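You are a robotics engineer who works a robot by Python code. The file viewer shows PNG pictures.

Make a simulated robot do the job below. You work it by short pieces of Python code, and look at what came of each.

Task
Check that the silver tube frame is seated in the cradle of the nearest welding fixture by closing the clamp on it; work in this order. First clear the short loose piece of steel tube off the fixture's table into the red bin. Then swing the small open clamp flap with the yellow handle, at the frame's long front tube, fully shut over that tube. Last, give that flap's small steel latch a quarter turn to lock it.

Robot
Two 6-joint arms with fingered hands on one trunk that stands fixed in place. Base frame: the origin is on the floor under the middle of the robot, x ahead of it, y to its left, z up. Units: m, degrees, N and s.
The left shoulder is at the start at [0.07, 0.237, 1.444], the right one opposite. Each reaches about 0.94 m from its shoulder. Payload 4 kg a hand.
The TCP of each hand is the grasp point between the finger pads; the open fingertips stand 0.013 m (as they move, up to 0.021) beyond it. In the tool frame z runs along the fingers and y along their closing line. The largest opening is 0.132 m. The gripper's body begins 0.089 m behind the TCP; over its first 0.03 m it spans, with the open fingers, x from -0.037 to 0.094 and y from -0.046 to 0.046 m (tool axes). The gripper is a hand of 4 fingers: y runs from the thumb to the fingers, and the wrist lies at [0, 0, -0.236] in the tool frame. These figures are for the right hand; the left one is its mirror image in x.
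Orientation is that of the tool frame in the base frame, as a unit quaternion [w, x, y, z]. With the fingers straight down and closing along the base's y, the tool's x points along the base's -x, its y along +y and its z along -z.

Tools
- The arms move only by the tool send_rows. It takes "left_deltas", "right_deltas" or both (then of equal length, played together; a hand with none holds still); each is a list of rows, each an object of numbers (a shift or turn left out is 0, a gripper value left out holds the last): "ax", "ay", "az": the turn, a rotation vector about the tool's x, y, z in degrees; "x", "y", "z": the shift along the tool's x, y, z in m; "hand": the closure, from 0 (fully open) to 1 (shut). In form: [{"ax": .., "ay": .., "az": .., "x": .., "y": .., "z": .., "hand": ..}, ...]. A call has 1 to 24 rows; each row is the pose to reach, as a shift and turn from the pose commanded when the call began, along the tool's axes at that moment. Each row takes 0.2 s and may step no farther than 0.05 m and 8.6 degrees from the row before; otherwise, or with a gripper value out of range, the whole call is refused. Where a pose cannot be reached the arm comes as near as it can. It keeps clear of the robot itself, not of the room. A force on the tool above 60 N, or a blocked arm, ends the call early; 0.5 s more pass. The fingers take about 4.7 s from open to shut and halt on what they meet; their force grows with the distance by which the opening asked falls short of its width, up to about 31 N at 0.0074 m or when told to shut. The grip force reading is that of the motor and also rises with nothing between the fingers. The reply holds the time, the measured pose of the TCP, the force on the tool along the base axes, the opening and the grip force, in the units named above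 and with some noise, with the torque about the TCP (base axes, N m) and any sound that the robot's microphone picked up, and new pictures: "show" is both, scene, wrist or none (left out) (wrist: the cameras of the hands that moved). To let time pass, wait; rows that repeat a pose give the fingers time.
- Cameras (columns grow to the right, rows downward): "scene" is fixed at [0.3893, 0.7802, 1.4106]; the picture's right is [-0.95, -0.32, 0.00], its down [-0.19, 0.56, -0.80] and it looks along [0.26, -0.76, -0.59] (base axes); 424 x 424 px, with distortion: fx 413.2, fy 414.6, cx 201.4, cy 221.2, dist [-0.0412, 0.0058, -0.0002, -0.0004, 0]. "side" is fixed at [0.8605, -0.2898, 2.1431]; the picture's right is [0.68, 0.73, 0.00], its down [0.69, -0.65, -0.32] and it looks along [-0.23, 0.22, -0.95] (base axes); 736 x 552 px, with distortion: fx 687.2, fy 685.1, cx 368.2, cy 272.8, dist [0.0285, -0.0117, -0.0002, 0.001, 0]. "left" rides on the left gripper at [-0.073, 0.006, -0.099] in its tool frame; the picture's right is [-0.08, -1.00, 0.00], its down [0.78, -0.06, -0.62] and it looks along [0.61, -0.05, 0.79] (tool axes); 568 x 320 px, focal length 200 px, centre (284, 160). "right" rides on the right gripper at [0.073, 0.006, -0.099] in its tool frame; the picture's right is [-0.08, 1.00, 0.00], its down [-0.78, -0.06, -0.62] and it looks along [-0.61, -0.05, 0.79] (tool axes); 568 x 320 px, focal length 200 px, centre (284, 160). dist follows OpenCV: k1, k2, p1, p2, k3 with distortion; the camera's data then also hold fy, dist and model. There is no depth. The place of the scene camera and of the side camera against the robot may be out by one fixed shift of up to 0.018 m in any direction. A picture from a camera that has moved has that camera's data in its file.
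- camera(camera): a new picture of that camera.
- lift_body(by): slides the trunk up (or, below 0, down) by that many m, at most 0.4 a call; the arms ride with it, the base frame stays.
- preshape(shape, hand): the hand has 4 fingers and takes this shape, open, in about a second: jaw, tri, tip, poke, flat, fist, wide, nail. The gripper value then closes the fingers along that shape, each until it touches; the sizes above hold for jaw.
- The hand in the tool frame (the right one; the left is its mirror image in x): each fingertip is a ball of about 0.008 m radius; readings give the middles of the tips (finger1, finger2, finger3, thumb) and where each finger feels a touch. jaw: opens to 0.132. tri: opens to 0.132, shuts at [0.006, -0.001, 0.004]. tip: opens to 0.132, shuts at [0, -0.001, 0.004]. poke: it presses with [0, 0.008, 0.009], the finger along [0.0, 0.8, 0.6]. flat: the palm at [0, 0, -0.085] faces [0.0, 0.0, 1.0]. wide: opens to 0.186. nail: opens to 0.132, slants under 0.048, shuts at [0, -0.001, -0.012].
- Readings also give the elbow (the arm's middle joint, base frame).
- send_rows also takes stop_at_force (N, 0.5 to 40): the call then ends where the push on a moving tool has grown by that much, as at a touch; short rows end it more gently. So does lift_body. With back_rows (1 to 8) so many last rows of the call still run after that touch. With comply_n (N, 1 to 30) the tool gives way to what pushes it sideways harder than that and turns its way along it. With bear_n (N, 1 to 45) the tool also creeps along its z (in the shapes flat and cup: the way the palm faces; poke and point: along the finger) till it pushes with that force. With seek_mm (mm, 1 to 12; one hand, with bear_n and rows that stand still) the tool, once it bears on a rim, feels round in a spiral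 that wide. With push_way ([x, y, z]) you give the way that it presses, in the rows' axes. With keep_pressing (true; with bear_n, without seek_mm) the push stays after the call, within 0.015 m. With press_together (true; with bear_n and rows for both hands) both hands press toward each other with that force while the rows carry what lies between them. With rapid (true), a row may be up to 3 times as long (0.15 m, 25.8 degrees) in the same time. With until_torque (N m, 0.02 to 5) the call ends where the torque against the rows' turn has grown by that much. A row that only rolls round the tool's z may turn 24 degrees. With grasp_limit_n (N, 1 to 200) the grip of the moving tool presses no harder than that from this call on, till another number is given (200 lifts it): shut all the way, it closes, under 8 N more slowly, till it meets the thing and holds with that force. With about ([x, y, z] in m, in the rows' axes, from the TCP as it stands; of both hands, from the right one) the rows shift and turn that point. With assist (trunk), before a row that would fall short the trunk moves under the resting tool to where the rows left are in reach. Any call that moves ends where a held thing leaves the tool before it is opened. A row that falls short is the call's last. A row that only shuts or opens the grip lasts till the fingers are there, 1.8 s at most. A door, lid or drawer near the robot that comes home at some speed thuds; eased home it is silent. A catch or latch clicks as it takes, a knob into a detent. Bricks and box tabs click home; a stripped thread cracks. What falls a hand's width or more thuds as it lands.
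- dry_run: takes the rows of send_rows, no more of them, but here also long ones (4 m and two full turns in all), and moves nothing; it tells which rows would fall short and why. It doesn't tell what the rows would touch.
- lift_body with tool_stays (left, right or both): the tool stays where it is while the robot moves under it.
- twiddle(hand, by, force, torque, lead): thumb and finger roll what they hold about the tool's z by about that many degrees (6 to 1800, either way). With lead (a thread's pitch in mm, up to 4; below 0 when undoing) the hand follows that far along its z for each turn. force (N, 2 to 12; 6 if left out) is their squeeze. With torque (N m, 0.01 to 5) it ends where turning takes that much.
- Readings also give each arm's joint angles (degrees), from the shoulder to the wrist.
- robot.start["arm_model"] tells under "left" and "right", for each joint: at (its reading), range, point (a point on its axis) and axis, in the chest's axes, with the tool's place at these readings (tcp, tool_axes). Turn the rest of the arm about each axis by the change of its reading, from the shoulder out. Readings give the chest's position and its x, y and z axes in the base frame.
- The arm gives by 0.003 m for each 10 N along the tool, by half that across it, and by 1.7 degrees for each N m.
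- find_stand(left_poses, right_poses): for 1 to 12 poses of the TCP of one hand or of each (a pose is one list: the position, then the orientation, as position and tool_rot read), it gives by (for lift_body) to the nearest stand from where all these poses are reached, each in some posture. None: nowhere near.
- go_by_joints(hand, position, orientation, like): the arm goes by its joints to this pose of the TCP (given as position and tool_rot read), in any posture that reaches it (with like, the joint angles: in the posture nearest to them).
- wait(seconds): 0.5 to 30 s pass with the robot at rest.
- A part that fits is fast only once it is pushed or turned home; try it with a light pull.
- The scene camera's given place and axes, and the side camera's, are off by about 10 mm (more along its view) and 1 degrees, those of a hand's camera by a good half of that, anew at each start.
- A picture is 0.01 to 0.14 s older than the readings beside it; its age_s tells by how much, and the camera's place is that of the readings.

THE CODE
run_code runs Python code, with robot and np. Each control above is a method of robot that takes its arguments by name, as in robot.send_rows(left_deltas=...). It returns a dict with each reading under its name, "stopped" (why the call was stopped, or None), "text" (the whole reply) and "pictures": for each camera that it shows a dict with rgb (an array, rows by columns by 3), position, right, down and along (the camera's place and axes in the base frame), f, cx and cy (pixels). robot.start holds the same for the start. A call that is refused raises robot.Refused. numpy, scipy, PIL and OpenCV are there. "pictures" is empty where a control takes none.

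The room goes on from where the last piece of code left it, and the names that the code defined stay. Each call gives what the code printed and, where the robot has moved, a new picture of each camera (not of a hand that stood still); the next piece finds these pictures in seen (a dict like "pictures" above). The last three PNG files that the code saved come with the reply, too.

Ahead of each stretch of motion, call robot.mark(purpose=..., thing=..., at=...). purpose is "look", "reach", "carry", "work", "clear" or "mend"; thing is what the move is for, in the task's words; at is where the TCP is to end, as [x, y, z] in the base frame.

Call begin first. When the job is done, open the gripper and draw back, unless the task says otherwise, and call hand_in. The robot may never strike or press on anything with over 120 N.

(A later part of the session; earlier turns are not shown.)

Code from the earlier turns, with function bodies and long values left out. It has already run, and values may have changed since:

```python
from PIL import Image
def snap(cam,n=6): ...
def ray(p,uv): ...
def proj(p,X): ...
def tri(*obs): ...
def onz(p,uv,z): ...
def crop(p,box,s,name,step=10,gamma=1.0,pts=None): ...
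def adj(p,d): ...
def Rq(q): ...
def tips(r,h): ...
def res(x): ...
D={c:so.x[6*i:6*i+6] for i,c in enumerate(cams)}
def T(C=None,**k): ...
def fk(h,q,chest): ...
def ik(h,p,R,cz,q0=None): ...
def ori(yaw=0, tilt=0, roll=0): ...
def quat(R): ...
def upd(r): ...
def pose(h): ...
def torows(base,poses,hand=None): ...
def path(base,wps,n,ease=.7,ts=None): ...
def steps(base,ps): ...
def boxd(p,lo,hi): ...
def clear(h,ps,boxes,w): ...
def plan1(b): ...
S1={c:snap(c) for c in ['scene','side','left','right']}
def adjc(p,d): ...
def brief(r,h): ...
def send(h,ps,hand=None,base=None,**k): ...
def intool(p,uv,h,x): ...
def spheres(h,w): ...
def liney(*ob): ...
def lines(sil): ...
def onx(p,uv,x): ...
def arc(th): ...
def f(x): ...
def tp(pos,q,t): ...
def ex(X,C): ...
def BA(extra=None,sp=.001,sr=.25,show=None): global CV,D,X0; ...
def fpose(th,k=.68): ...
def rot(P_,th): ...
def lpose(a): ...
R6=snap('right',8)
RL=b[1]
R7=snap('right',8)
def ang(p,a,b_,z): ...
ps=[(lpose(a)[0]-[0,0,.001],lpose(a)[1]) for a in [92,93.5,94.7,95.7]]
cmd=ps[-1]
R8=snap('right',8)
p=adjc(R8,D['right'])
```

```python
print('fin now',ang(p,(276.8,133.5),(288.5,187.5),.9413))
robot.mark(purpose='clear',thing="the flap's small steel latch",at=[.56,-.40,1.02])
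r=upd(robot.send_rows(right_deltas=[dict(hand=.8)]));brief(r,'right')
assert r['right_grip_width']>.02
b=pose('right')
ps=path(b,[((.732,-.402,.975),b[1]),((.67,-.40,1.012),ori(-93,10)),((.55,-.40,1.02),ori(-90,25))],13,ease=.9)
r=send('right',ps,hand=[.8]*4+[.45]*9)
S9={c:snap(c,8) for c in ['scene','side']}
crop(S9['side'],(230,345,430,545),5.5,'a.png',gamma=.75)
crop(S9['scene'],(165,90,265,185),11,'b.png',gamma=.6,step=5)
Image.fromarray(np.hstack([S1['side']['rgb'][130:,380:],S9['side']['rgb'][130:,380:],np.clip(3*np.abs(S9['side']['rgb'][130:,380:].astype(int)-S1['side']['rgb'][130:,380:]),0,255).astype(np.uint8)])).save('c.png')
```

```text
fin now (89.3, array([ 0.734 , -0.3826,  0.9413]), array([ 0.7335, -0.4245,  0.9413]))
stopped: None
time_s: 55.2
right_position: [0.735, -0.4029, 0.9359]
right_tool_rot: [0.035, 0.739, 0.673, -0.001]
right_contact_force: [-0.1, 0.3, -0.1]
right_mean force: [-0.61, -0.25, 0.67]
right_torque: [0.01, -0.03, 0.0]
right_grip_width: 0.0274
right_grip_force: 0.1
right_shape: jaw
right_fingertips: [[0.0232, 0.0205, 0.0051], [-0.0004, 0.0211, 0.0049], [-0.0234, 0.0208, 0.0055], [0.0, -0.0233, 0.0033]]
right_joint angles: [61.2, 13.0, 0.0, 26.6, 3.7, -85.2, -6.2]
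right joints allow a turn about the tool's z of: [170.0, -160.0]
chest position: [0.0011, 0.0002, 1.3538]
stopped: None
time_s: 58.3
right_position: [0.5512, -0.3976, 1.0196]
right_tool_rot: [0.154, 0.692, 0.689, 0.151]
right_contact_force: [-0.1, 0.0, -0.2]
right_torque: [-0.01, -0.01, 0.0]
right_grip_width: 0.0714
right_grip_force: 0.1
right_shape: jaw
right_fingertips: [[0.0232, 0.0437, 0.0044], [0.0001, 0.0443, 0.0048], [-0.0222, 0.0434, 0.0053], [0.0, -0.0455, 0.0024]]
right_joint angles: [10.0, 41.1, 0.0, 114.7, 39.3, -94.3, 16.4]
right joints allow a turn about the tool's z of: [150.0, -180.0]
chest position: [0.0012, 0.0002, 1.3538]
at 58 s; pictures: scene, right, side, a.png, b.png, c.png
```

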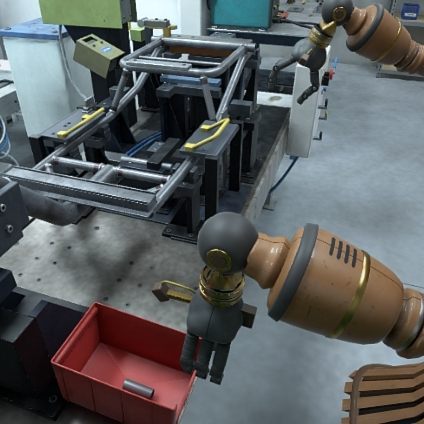

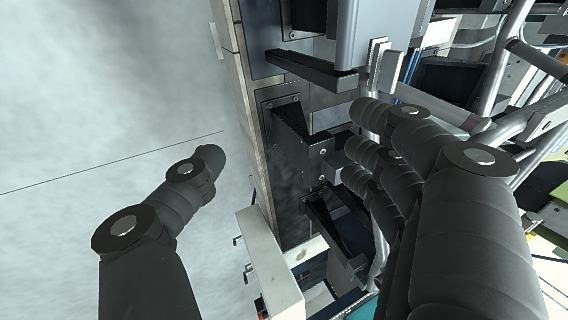

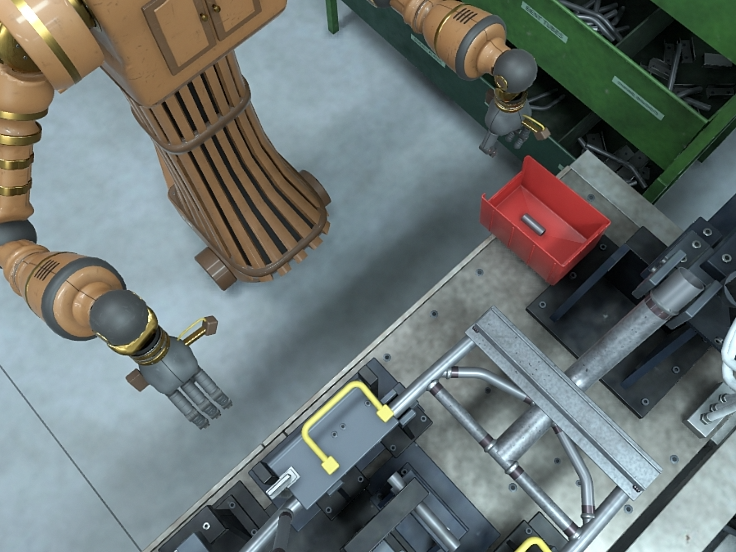

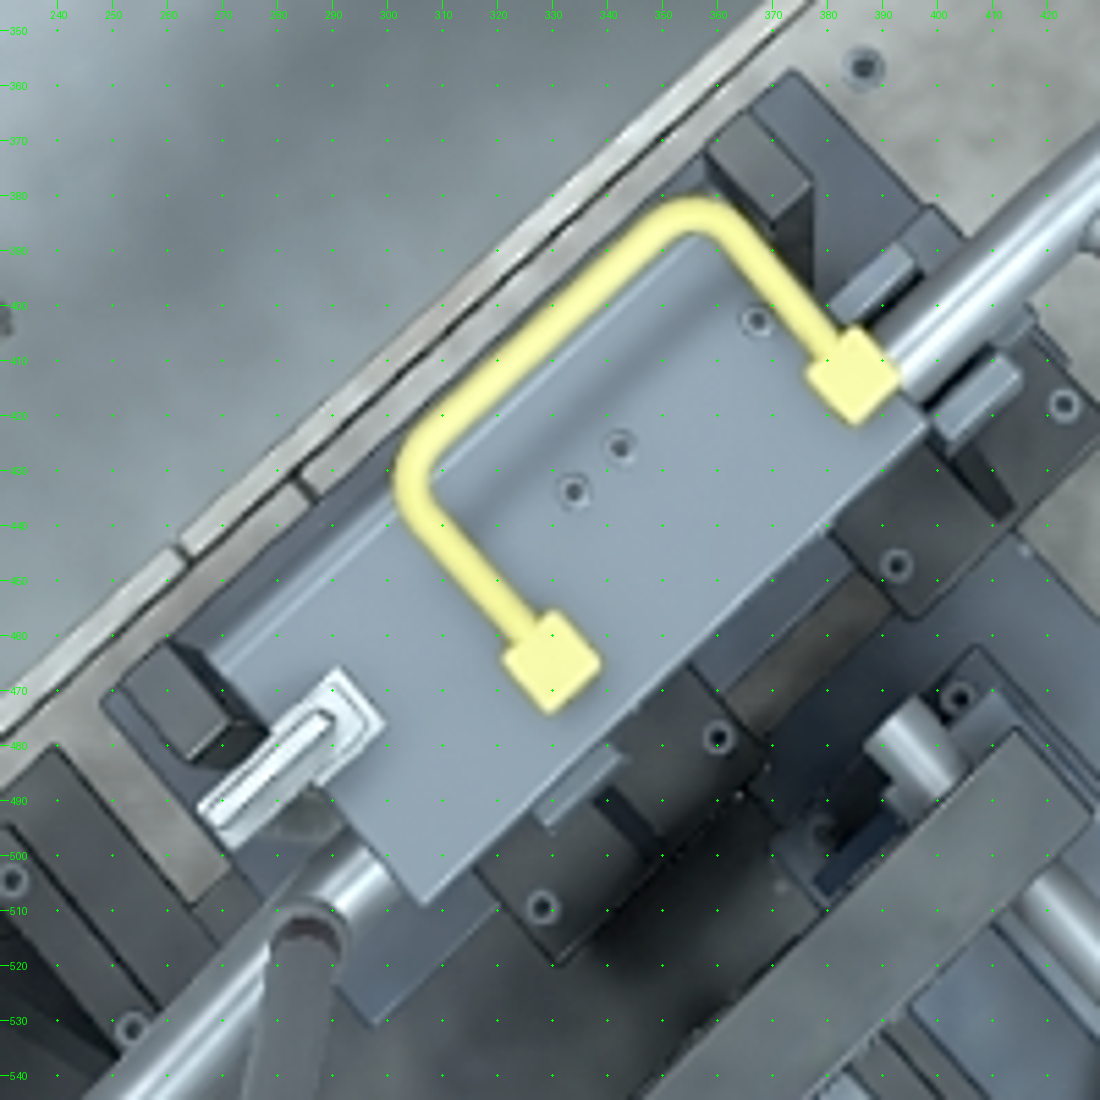

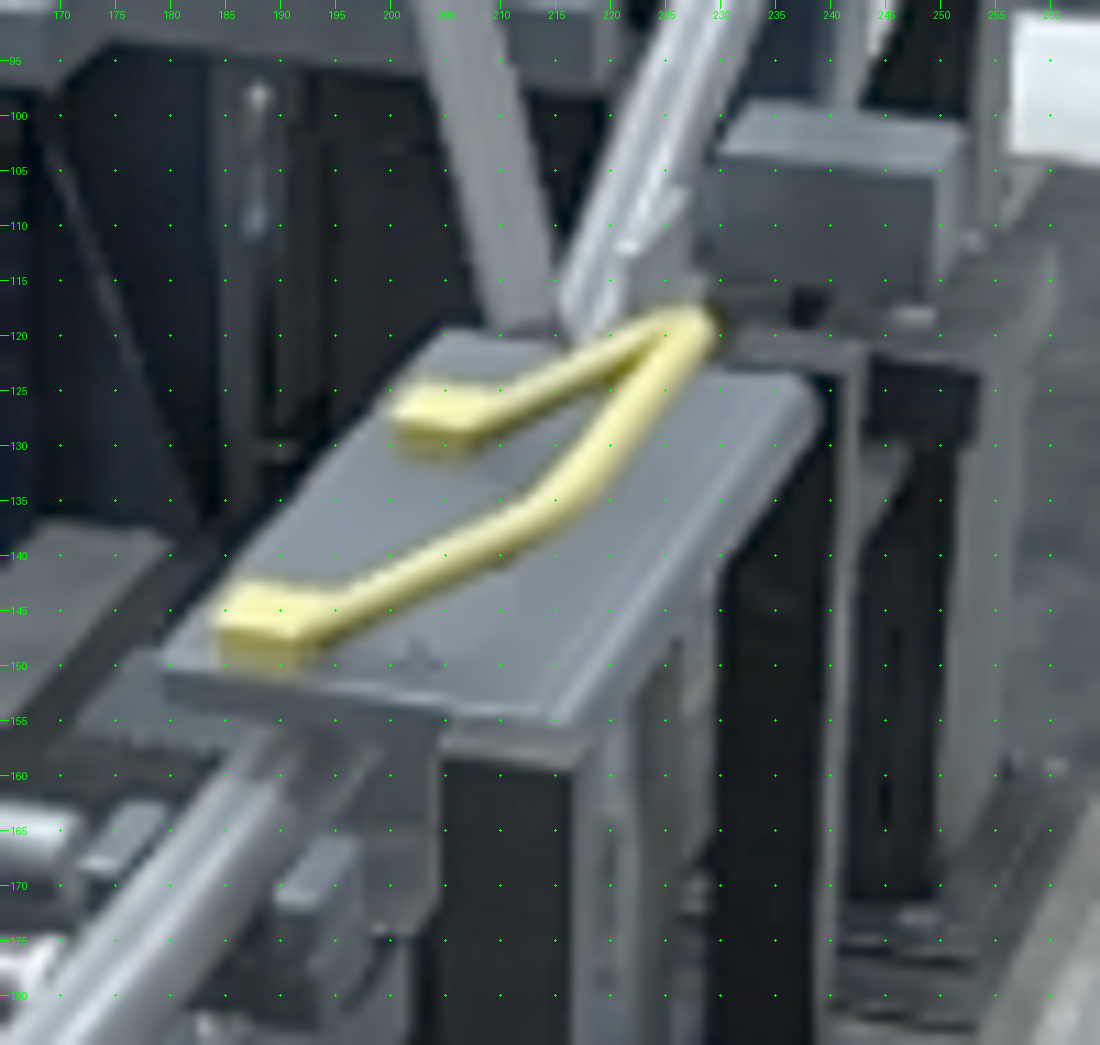

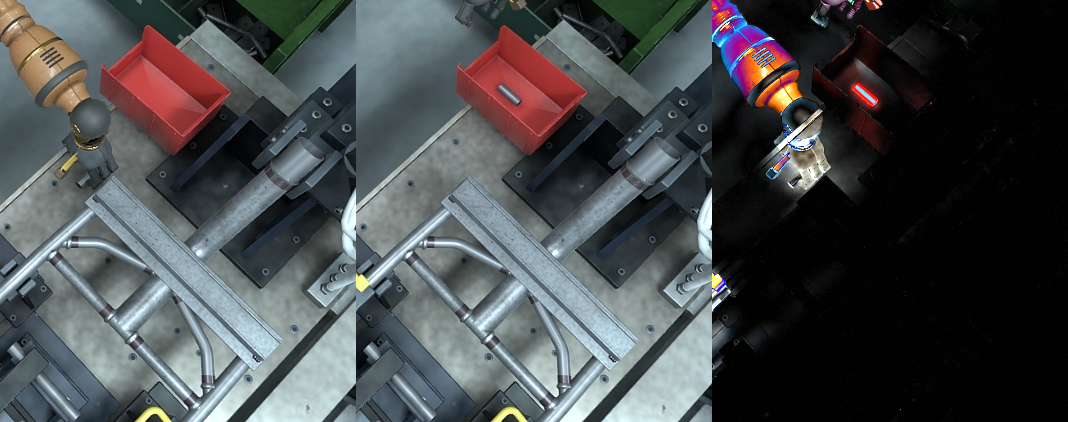

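Request:
hand_in()

```text
Handed in.
```

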